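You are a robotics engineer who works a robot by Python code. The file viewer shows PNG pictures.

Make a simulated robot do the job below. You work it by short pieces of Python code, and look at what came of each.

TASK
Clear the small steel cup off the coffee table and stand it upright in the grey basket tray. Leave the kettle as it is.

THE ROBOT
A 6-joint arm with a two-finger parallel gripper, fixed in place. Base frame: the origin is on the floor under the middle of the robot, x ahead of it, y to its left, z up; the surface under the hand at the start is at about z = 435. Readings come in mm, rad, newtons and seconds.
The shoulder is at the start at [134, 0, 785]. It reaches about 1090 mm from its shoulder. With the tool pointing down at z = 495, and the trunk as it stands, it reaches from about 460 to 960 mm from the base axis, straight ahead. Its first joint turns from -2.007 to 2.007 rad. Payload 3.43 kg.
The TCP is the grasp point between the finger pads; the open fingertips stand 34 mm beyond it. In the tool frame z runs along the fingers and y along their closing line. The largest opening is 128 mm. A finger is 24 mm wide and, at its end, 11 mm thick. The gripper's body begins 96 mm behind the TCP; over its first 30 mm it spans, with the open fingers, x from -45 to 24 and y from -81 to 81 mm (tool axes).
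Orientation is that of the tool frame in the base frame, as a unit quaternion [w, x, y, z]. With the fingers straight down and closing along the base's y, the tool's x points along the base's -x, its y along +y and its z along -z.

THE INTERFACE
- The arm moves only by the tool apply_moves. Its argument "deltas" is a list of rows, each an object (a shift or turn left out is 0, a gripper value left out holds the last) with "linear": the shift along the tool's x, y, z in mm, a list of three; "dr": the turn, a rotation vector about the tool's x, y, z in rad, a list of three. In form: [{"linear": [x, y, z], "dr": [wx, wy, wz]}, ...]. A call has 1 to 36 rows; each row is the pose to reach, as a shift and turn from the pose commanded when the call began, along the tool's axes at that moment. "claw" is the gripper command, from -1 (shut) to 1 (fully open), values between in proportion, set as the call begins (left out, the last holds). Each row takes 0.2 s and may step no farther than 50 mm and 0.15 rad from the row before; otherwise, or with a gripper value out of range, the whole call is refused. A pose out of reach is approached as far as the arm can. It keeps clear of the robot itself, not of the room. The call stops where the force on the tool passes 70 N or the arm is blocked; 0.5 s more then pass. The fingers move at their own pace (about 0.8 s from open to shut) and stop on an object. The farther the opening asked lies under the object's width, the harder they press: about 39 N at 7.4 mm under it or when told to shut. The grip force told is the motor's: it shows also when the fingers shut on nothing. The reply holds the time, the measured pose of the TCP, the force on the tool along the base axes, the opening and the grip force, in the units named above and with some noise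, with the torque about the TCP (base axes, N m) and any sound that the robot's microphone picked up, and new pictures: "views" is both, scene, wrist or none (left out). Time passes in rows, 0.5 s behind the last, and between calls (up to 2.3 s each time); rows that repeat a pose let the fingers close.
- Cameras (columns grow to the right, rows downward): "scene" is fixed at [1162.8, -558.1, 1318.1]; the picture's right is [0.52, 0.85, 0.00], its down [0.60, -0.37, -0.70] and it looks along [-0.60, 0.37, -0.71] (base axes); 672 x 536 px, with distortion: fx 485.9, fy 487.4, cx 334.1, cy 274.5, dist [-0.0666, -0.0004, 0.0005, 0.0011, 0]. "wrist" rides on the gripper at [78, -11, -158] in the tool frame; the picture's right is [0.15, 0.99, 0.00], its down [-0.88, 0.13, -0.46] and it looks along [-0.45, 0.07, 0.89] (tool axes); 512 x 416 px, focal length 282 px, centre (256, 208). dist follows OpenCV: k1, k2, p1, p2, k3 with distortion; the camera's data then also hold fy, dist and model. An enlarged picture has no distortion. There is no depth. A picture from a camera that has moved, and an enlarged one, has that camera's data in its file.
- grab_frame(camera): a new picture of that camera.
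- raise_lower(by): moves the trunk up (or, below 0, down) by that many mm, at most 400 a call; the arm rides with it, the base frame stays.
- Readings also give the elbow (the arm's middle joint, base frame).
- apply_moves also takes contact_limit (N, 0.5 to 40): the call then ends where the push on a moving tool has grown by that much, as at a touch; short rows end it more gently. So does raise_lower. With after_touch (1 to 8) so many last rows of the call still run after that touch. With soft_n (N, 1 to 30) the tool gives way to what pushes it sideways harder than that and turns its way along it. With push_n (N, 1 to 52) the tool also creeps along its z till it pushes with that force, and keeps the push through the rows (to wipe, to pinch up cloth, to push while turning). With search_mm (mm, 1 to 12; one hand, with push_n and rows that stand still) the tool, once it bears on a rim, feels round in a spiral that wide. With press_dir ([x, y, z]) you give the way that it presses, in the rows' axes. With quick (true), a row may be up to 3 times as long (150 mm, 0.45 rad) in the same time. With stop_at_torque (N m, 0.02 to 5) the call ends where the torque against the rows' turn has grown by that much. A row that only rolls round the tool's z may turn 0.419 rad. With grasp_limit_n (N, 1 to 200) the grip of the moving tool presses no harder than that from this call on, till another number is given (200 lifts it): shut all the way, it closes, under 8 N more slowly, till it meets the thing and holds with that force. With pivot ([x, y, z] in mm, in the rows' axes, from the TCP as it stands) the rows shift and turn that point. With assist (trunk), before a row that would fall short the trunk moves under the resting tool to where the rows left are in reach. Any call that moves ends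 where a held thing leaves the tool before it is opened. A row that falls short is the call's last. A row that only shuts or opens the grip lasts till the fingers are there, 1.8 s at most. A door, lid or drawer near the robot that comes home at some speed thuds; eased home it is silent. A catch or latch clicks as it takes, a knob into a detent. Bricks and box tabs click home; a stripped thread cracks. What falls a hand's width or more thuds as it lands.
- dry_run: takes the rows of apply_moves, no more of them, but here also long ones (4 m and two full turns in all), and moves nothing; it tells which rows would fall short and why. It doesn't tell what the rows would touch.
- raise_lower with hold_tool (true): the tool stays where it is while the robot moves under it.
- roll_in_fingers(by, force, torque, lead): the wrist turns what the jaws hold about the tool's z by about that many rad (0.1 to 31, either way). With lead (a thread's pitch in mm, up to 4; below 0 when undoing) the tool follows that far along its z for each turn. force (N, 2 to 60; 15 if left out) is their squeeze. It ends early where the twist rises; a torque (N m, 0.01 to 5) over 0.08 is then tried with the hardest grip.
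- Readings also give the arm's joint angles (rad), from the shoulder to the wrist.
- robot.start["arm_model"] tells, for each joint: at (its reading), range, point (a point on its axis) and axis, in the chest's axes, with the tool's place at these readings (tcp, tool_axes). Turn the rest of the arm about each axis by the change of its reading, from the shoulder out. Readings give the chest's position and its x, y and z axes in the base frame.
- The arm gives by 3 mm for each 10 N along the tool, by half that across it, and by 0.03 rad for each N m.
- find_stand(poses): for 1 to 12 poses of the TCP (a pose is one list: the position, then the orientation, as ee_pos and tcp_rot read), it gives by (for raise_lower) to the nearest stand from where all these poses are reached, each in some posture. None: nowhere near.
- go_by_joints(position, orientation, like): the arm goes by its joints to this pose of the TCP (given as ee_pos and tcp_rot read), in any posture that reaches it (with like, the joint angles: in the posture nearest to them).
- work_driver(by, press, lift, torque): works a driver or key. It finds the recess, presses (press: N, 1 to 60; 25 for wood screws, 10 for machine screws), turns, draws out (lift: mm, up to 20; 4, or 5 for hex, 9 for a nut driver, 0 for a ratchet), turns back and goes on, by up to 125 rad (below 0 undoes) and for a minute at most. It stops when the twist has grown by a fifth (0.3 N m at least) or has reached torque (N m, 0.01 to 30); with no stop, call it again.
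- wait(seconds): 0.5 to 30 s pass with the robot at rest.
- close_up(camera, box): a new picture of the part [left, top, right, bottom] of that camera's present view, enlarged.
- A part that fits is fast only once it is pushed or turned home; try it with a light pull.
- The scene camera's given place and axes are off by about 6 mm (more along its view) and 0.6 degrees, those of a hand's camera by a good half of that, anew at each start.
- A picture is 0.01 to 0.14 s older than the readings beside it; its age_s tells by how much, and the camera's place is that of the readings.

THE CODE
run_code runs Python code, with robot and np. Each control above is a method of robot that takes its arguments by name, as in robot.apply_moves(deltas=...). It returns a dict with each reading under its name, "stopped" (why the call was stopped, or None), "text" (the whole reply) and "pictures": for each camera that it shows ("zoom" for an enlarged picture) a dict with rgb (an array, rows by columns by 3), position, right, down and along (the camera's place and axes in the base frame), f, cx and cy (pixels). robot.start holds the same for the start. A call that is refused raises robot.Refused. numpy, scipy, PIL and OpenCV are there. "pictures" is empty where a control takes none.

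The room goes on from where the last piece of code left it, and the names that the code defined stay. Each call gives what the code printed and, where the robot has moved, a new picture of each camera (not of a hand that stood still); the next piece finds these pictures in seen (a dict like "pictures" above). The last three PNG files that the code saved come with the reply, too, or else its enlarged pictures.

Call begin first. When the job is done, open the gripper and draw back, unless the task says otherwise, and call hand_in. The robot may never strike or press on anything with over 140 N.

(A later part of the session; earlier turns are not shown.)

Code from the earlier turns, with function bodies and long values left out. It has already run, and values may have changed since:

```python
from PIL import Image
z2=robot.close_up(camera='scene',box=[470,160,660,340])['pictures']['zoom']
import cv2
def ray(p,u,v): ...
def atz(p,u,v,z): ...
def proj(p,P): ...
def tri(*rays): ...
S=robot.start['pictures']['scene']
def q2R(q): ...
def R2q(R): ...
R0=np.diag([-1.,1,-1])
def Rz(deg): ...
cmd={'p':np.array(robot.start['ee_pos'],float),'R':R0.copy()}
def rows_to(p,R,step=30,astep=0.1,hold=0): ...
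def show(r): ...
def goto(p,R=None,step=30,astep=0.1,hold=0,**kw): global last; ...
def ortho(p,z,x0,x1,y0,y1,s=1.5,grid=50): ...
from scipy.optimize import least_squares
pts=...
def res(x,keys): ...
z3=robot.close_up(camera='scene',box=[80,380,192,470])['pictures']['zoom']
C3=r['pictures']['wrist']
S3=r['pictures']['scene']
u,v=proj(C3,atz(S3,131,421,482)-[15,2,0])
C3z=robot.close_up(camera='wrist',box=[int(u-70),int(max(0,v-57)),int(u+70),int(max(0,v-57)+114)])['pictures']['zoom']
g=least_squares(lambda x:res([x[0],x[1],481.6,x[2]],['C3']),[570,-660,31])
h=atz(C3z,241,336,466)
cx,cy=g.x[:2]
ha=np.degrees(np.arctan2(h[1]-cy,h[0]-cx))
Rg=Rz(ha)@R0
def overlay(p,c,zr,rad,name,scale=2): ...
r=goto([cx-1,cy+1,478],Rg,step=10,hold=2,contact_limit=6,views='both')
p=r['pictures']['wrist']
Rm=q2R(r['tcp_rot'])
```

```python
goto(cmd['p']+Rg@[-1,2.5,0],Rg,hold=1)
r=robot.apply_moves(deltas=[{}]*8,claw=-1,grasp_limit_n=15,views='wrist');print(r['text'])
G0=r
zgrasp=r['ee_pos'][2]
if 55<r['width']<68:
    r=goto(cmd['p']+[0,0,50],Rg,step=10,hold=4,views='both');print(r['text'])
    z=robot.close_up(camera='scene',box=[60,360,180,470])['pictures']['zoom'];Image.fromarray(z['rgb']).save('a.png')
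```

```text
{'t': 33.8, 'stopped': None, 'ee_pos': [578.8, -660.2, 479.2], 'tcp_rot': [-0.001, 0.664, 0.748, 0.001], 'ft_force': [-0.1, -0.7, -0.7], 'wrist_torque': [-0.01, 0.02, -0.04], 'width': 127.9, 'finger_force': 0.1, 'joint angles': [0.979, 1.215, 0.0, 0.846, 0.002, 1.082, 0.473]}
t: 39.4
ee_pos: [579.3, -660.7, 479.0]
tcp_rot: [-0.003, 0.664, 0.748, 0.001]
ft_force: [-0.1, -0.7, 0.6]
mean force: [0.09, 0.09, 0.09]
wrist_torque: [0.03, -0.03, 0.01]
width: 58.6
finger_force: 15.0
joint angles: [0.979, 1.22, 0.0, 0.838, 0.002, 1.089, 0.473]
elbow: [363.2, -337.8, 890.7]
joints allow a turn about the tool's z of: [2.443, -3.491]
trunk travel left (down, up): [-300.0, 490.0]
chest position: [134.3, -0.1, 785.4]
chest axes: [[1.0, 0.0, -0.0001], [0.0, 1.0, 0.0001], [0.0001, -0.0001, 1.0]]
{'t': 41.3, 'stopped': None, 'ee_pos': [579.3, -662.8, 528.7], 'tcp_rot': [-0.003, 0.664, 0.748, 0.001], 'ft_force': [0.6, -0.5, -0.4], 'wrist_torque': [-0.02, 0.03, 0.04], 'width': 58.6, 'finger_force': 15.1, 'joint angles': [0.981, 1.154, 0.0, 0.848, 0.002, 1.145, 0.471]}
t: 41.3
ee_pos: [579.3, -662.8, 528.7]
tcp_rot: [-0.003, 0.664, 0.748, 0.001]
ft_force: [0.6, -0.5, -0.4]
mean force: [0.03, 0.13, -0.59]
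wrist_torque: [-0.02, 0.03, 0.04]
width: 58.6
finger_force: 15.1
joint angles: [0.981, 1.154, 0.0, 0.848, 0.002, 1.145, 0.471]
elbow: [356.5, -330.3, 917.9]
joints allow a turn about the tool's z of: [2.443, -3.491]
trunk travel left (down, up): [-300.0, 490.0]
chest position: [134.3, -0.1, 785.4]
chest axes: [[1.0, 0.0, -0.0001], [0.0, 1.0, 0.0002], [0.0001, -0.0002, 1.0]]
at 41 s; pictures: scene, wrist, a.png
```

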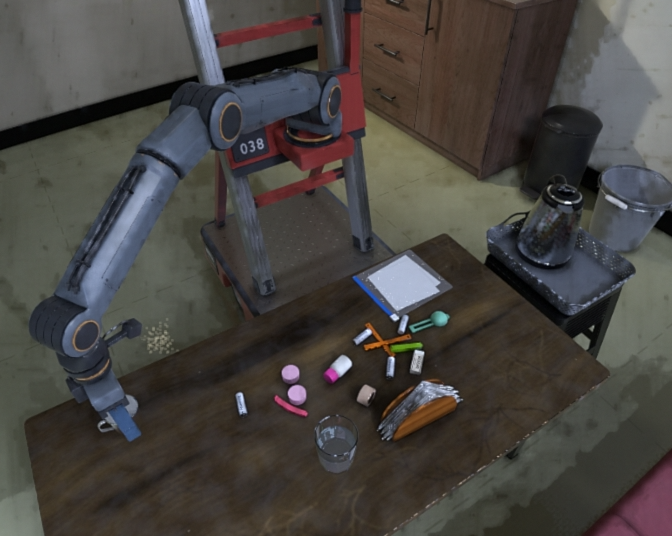

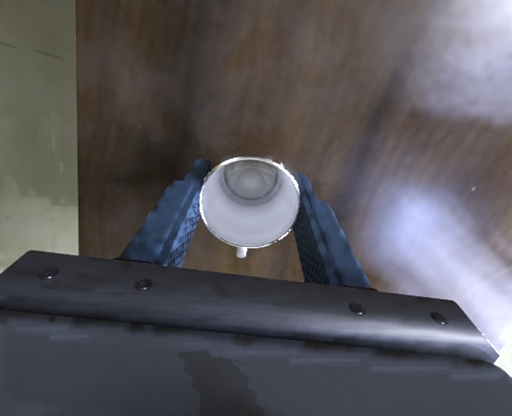

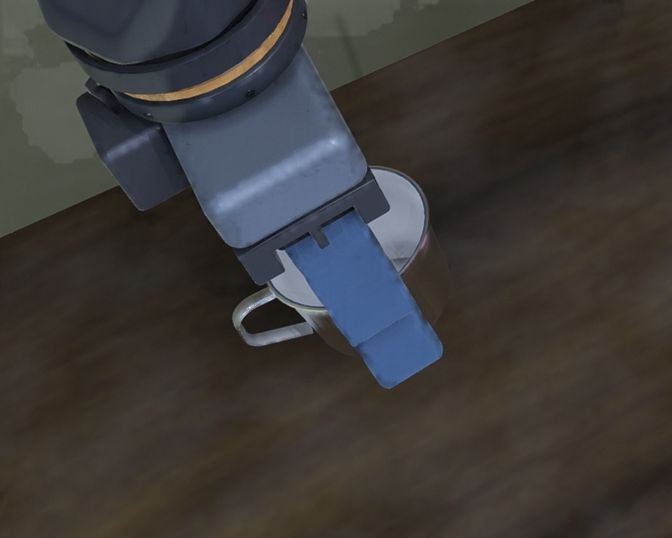

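```python
goto([575,-650,650],Rg,step=20)
for p,psi in [([600,-450,740],-40),([660,-180,750],50),([720,100,750],140),([757,250,750],180)]:
    R=Rz(psi)@R0
    t=robot.dry_run(deltas=rows_to(p,R,25,0.1))['text']
    if 'every row' not in t: print(t);break
    r=goto(p,R,step=25,astep=0.1)
    if r['stopped'] or r['width']<55:break
```

```text
{'t': 43.2, 'stopped': None, 'ee_pos': [575.3, -652.0, 651.9], 'tcp_rot': [-0.003, 0.664, 0.748, 0.001], 'ft_force': [-0.2, -0.4, -0.5], 'wrist_torque': [0.0, 0.06, -0.01], 'width': 58.6, 'finger_force': 15.1, 'joint angles': [0.977, 0.986, 0.0, 0.873, 0.002, 1.29, 0.475]}
{'t': 45.3, 'stopped': None, 'ee_pos': [598.3, -448.9, 741.6], 'tcp_rot': [0.002, 0.342, 0.94, -0.003], 'ft_force': [0.1, -0.9, 0.4], 'wrist_torque': [0.0, -0.02, 0.02], 'width': 58.6, 'finger_force': 15.4, 'joint angles': [0.768, 0.524, 0.0, 1.475, -0.003, 1.14, -0.07]}
{'t': 48.9, 'stopped': None, 'ee_pos': [659.9, -177.3, 748.7], 'tcp_rot': [-0.001, -0.423, 0.906, 0.0], 'ft_force': [-0.1, 0.5, -0.5], 'wrist_torque': [0.01, 0.03, -0.03], 'width': 58.6, 'finger_force': 15.0, 'joint angles': [0.326, 0.316, 0.0, 1.772, -0.002, 1.056, -1.199]}
{'t': 52.7, 'stopped': None, 'ee_pos': [718.6, 101.7, 749.6], 'tcp_rot': [-0.003, 0.94, -0.342, 0.0], 'ft_force': [0.1, 0.8, -0.4], 'wrist_torque': [-0.03, 0.02, -0.02], 'width': 58.6, 'finger_force': 14.7, 'joint angles': [-0.169, 0.396, 0.0, 1.648, 0.003, 1.096, -2.274]}
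{'t': 54.5, 'stopped': None, 'ee_pos': [757.2, 249.1, 749.8], 'tcp_rot': [-0.002, 1.0, 0.0, 0.002], 'ft_force': [-0.2, 0.4, 0.1], 'wrist_torque': [0.0, 0.02, -0.01], 'width': 58.6, 'finger_force': 15.3, 'joint angles': [-0.379, 0.574, 0.0, 1.367, 0.002, 1.196, -2.765]}
at 54 s; pictures: scene, wrist
```

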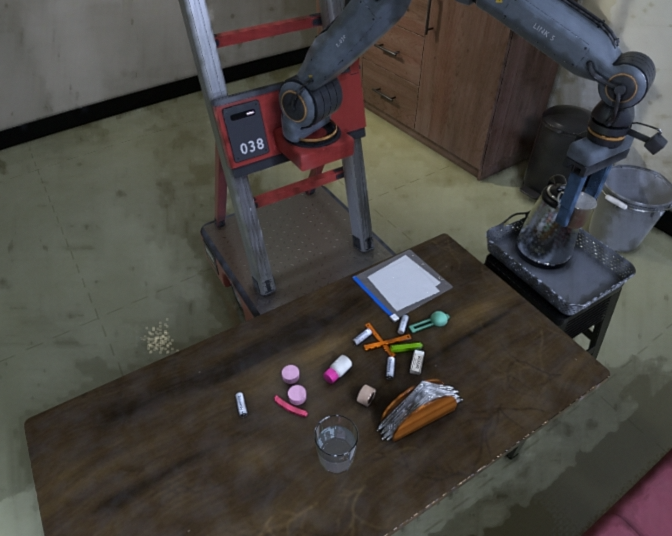

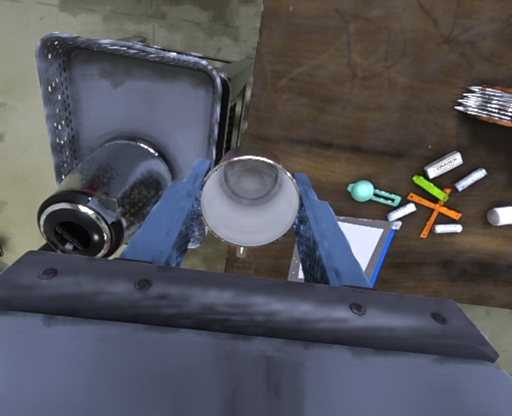

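```python
r=robot.wait(seconds=0.5)
T3=robot.grab_frame(camera='wrist')['pictures']['wrist']
T3z=robot.close_up(camera='wrist',box=[10,20,290,270])['pictures']['zoom']
Image.fromarray(T3z['rgb']).save('a.png')
Image.fromarray(np.hstack([ortho(T3z,zz,480,880,270,620,1.4) for zz in (400,455,600)])).save('o.png')
# rear housing seen in the last enlarged scene picture, hand pose then
Ph=np.array([579.3,-662.8,528.7])+np.array([12,3,0])
for uv in [(78,97),(140,210),(100,155),(188,188)]:
    o,d=ray(z,*uv)
    o_t=Rg.T@(o-Ph);d_t=Rg.T@d
    print(uv,[o_t+d_t*(y-o_t[1])/d_t[1] for y in (-25,0,25)])
```

```text
(78, 97) [array([ -47.2,  -25. , -119.5]), array([ -44. ,    0. , -147.2]), array([ -40.7,   25. , -174.9])]
(140, 210) [array([-52.7, -25. , -49.6]), array([-49.2,   0. , -80.2]), array([ -45.7,   25. , -110.8])]
(100, 155) [array([-52.4, -25. , -87.2]), array([ -48.9,    0. , -116.2]), array([ -45.4,   25. , -145.2])]
(188, 188) [array([-36.2, -25. , -47.3]), array([-33.4,   0. , -78. ]), array([ -30.6,   25. , -108.7])]
at 55 s; pictures: scene, wrist, a.png, o.png
```

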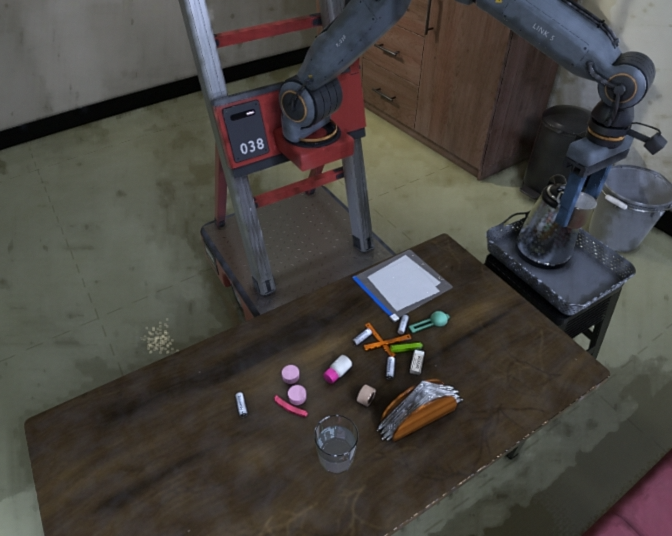

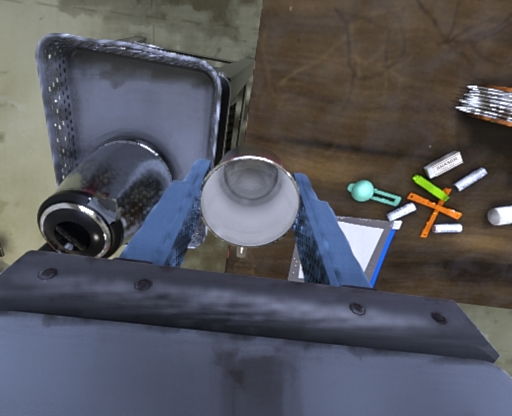

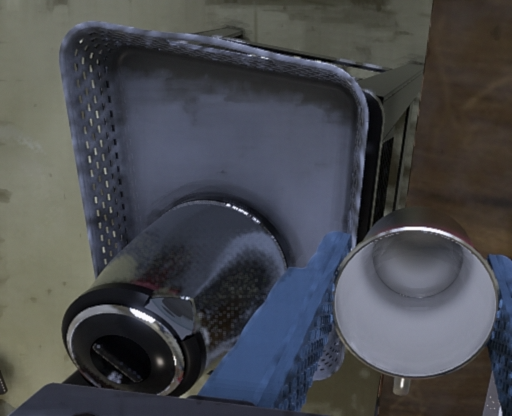

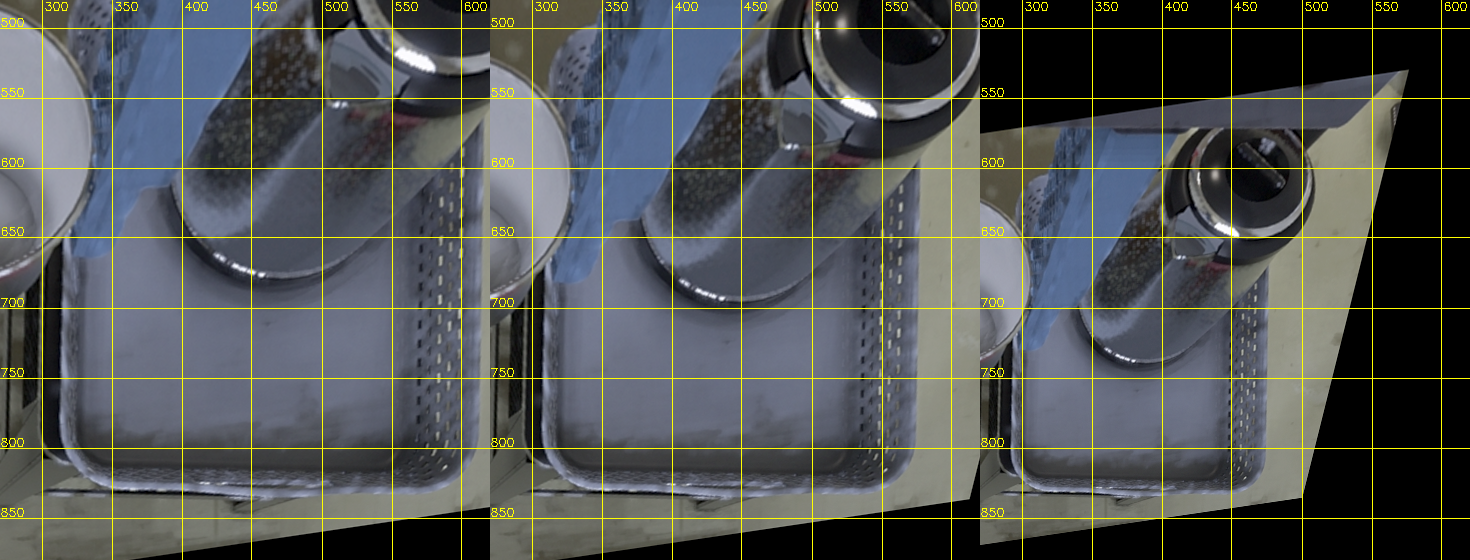

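```python
Rp=Rz(180)@R0
goto([757,405,730],Rp,step=20)
print(robot.dry_run(deltas=rows_to([757,405,420],Rp))['text'])
r=goto([757,405,540],Rp,step=10,hold=2,contact_limit=4,views='both')
z=robot.close_up(camera='scene',box=[470,130,672,330])['pictures']['zoom'];Image.fromarray(z['rgb']).save('a.png')
```

```text
{'t': 57.0, 'stopped': None, 'ee_pos': [756.2, 403.0, 731.2], 'tcp_rot': [0.001, 1.0, -0.001, 0.0], 'ft_force': [-0.3, -0.2, -0.9], 'wrist_torque': [-0.02, 0.0, -0.01], 'width': 58.6, 'finger_force': 14.6, 'joint angles': [-0.576, 0.782, 0.0, 1.054, -0.002, 1.307, -2.564]}
every row is in reach
{'t': 65.1, 'stopped': None, 'ee_pos': [756.2, 403.7, 542.0], 'tcp_rot': [0.001, 1.0, -0.001, 0.0], 'ft_force': [0.1, -0.1, 0.2], 'wrist_torque': [-0.01, 0.01, -0.01], 'width': 58.6, 'finger_force': 15.4, 'joint angles': [-0.578, 0.967, 0.0, 1.185, -0.002, 0.99, -2.562]}
at 65 s; pictures: scene, wrist, a.png
```

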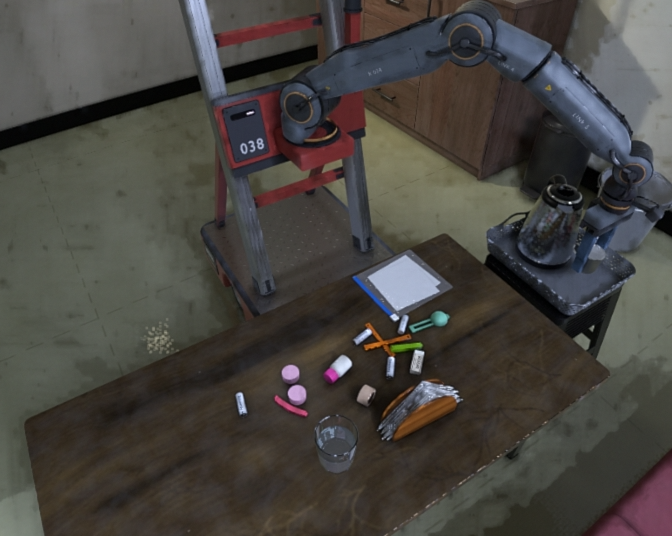

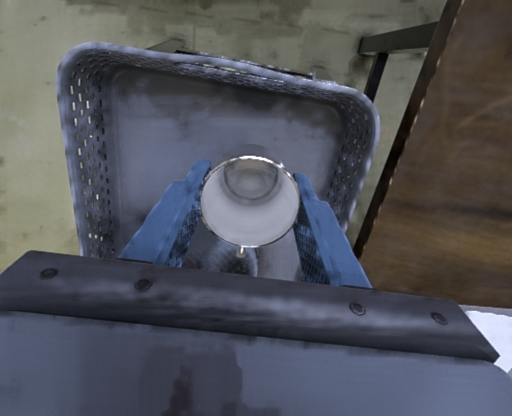

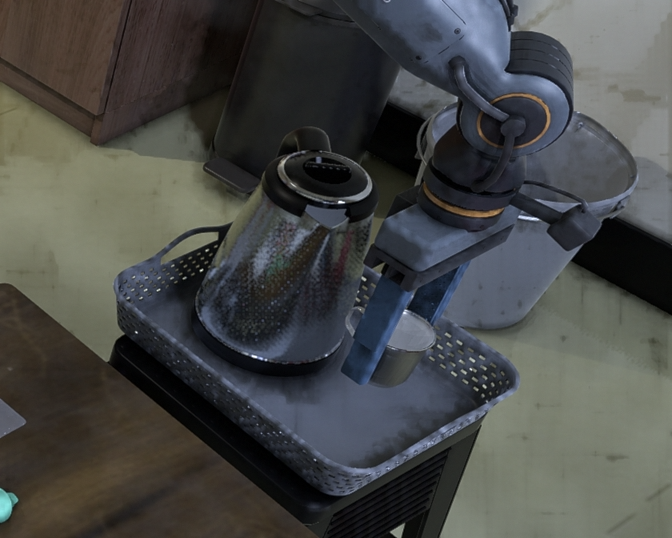

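```python
r=goto([758,405,480],Rp,step=8,contact_limit=3)
if not r['stopped']:
    r=goto([758,405,425],Rp,step=2,contact_limit=2.5,views='both')
r=robot.wait(seconds=0.8);print(r['text'])
z=robot.close_up(camera='scene',box=[500,160,660,320])['pictures']['zoom'];Image.fromarray(z['rgb']).save('a.png')
```

```text
{'t': 68.0, 'stopped': None, 'ee_pos': [760.2, 405.3, 480.2], 'tcp_rot': [0.001, 1.0, -0.001, 0.0], 'ft_force': [0.2, -0.3, -1.3], 'wrist_torque': [0.01, 0.0, 0.02], 'width': 58.6, 'finger_force': 15.4, 'joint angles': [-0.576, 1.058, 0.0, 1.168, -0.002, 0.918, -2.564]}
NOTE t: 70.8
ee_pos: [758.9, 404.7, 463.4]
tcp_rot: [0.001, 1.0, -0.001, 0.0]
ft_force: [-0.4, 0.6, 0.0]
wrist_torque: [0.01, -0.02, 0.01]
width: 58.6
finger_force: 15.0
joint angles: [-0.576, 1.086, 0.0, 1.162, -0.002, 0.895, -2.564]
elbow: [461.3, 214.8, 943.8]
joints allow a turn about the tool's z of: [5.585, -0.349]
trunk travel left (down, up): [-300.0, 490.0]
chest position: [134.3, 0.1, 785.4]
chest axes: [[1.0, 0.0, -0.0001], [0.0, 1.0, -0.0001], [0.0001, 0.0001, 1.0]]
stopped in row 11: the force on the tool changed by as much as was asked; the commanded pose now lies on the row's line, as far along as the tool got
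{'t': 70.8, 'stopped': "stopped in row 11: the force on the tool changed by as much as was asked; the commanded pose now lies on the row's line, as far along as the tool got", 'ee_pos': [758.9, 404.7, 463.4], 'tcp_rot': [0.001, 1.0, -0.001, 0.0], 'ft_force': [-0.4, 0.6, 0.0], 'wrist_torque': [0.01, -0.02, 0.01], 'width': 58.6, 'finger_force': 15.0, 'joint angles': [-0.576, 1.086, 0.0, 1.162, -0.002, 0.895, -2.564]}
t: 71.6
ee_pos: [756.2, 404.1, 463.3]
tcp_rot: [0.001, 1.0, -0.001, 0.0]
ft_force: [-0.8, -1.3, 0.7]
mean force: [0.27, -0.16, 0.53]
wrist_torque: [0.02, 0.01, 0.02]
width: 58.6
finger_force: 15.2
joint angles: [-0.576, 1.082, 0.0, 1.166, -0.002, 0.892, -2.564]
elbow: [462.0, 214.5, 946.7]
trunk travel left (down, up): [-300.0, 490.0]
chest position: [134.3, 0.1, 785.4]
chest axes: [[1.0, 0.0, -0.0001], [0.0, 1.0, -0.0001], [0.0001, 0.0001, 1.0]]
at 72 s; pictures: scene, wrist, a.png
```

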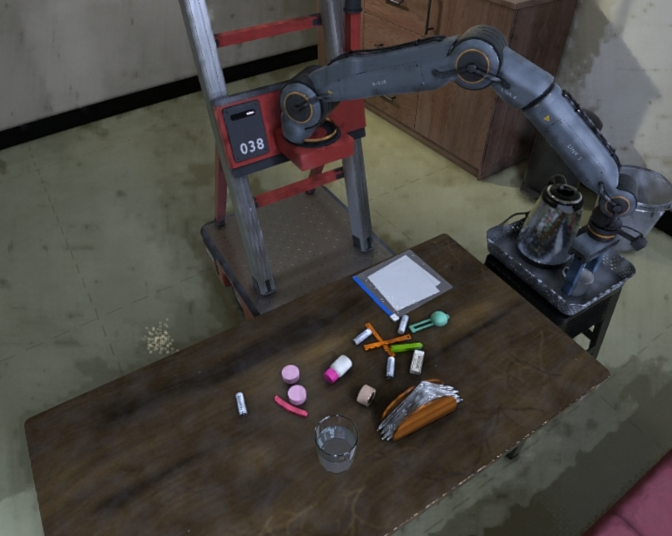

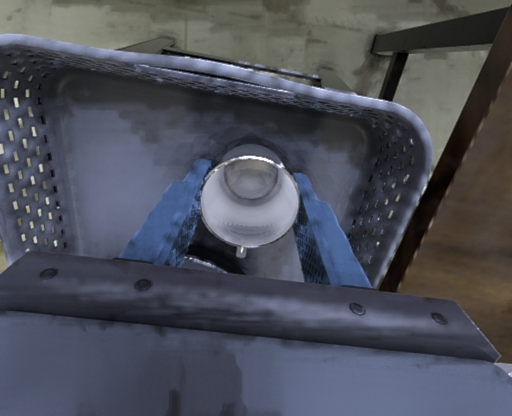

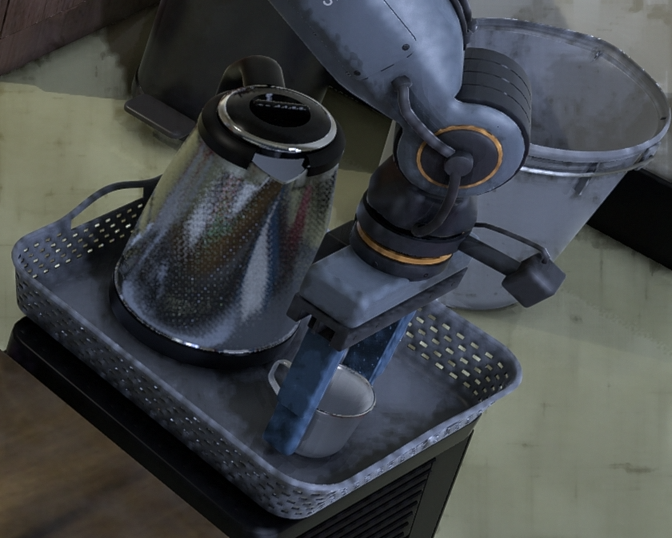

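```python
r=robot.apply_moves(deltas=[{}]*6,claw=0.45,views='wrist');show(r)
Image.fromarray(r['pictures']['wrist']['rgb']).save('a.png')
if r['width']>80:
    cmd['R']=Rp.copy()
    r=goto([758,404.5,550],Rp,step=6,contact_limit=4,views='both')
```

```text
{'t': 73.3, 'stopped': None, 'ee_pos': [756.3, 404.2, 463.2], 'tcp_rot': [0.001, 1.0, -0.001, 0.0], 'ft_force': [-0.3, -0.7, -0.1], 'wrist_torque': [0.03, -0.01, -0.02], 'width': 92.8, 'finger_force': 0.1, 'joint angles': [-0.576, 1.084, 0.0, 1.166, -0.002, 0.894, -2.564]}
{'t': 77.1, 'stopped': None, 'ee_pos': [756.9, 404.3, 551.4], 'tcp_rot': [0.0, 1.0, -0.001, 0.001], 'ft_force': [0.2, 0.7, 0.6], 'wrist_torque': [0.01, 0.04, -0.02], 'width': 92.8, 'finger_force': 0.0, 'joint angles': [-0.576, 0.955, 0.0, 1.187, -0.002, 1.0, -2.562]}
at 77 s; pictures: scene, wrist, a.png
```

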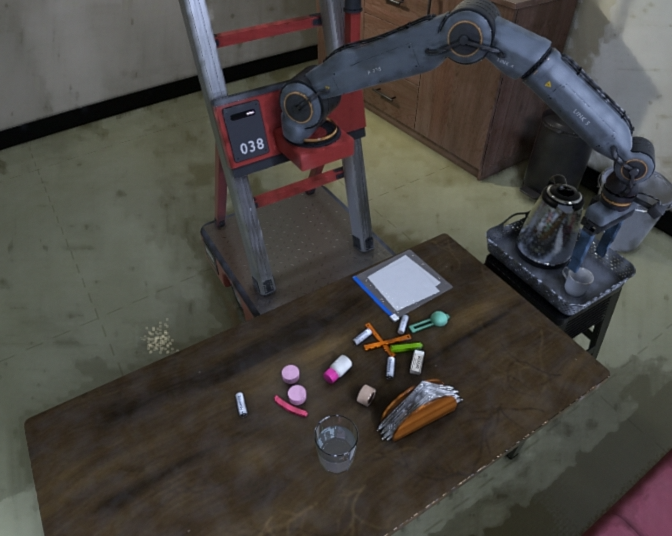

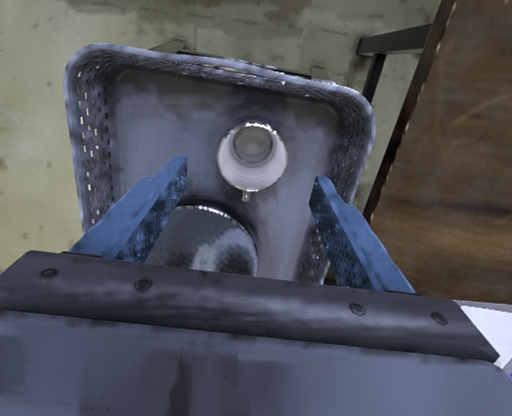

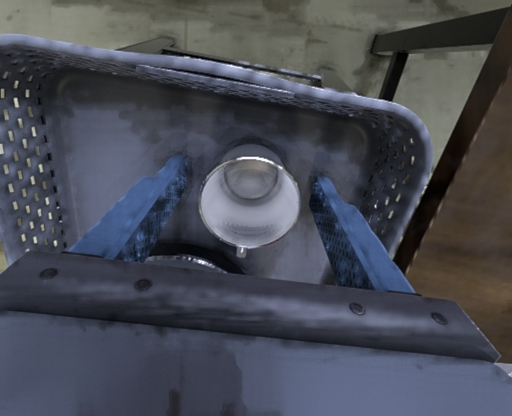

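```python
goto([758,404.5,750],Rp,step=20)
goto([680,120,770],Rz(130)@R0,step=30,claw=1)
goto([570,-6,750],R0,step=30,astep=0.14)
robot.wait(seconds=2)
zf=robot.close_up(camera='scene',box=[470,160,660,340])['pictures']['zoom']
Image.fromarray(np.hstack([z2['rgb'],zf['rgb']])).save('a.png')
Sf=robot.grab_frame(camera='scene')['pictures']['scene']
Image.fromarray(np.hstack([S['rgb'],Sf['rgb']])).save('b.png')
```

```text
{'t': 79.6, 'stopped': None, 'ee_pos': [756.7, 404.6, 751.1], 'tcp_rot': [0.001, 1.0, -0.001, 0.0], 'ft_force': [0.9, 0.5, -0.9], 'wrist_torque': [-0.01, -0.02, 0.02], 'width': 92.8, 'finger_force': 0.0, 'joint angles': [-0.578, 0.777, 0.0, 1.019, -0.002, 1.346, -2.564]}
{'t': 82.0, 'stopped': None, 'ee_pos': [679.4, 118.7, 769.2], 'tcp_rot': [-0.001, 0.906, -0.424, -0.002], 'ft_force': [-0.5, -0.3, 0.0], 'wrist_torque': [0.02, -0.03, -0.01], 'width': 127.7, 'finger_force': 0.0, 'joint angles': [-0.211, 0.302, 0.0, 1.74, 0.005, 1.101, -2.058]}
{'t': 85.7, 'stopped': None, 'ee_pos': [569.6, -5.6, 752.2], 'tcp_rot': [0.002, 0.001, 1.0, 0.003], 'ft_force': [0.0, -0.2, -0.3], 'wrist_torque': [0.01, 0.01, -0.02], 'width': 127.7, 'finger_force': 0.0, 'joint angles': [0.017, 0.051, 0.0, 2.108, 0.007, 0.979, -0.019]}
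at 88 s; pictures: scene, wrist, a.png, b.png
```

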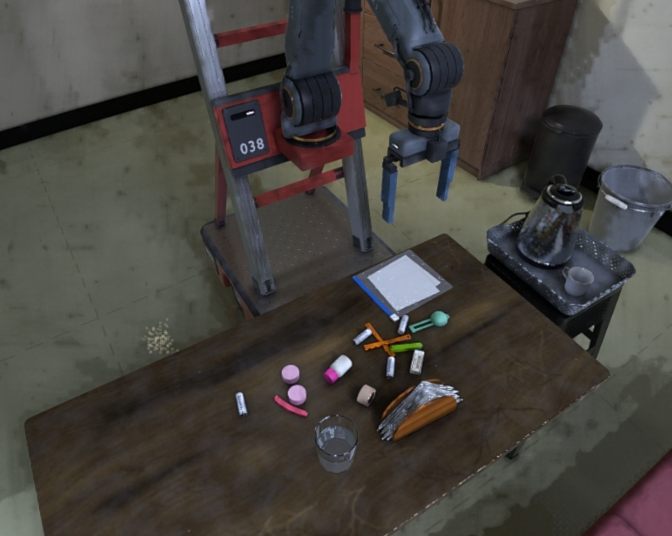

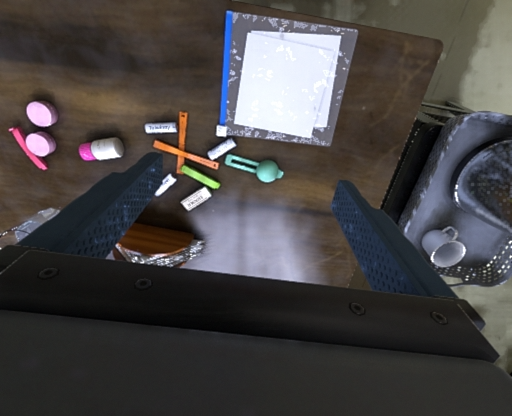

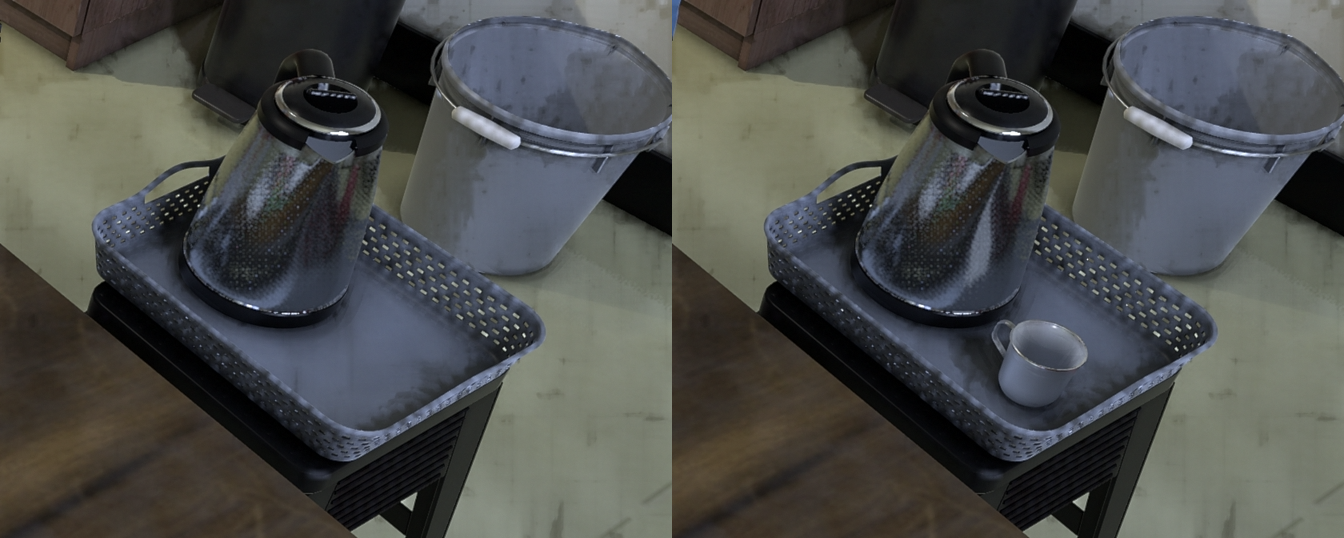

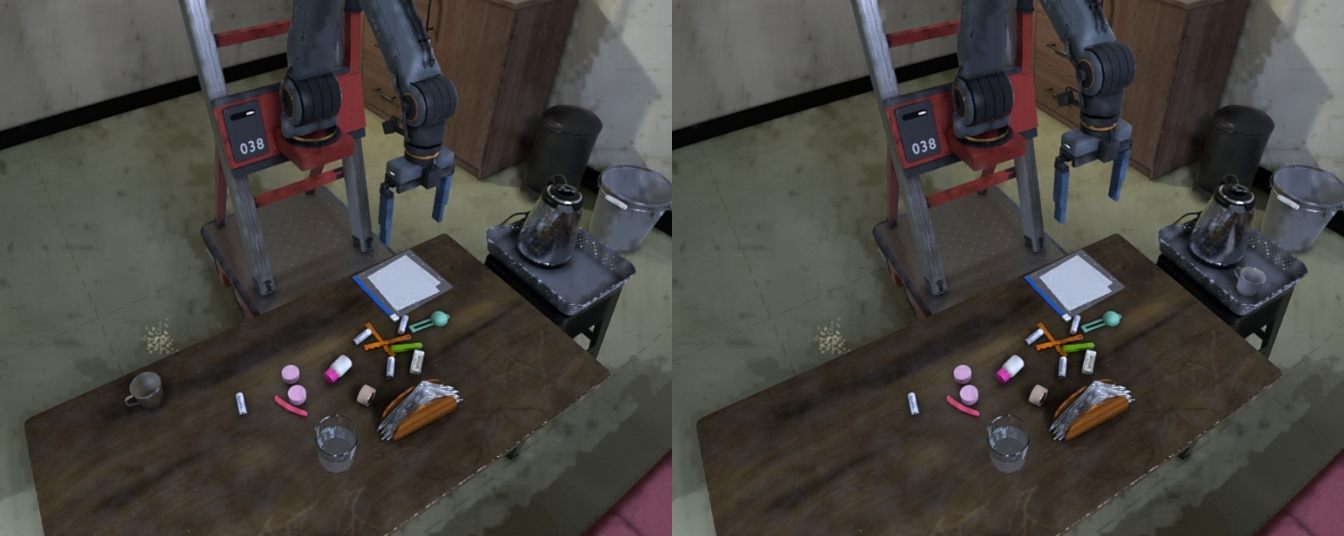

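Request:
hand_in()

```text
Handed in.
```

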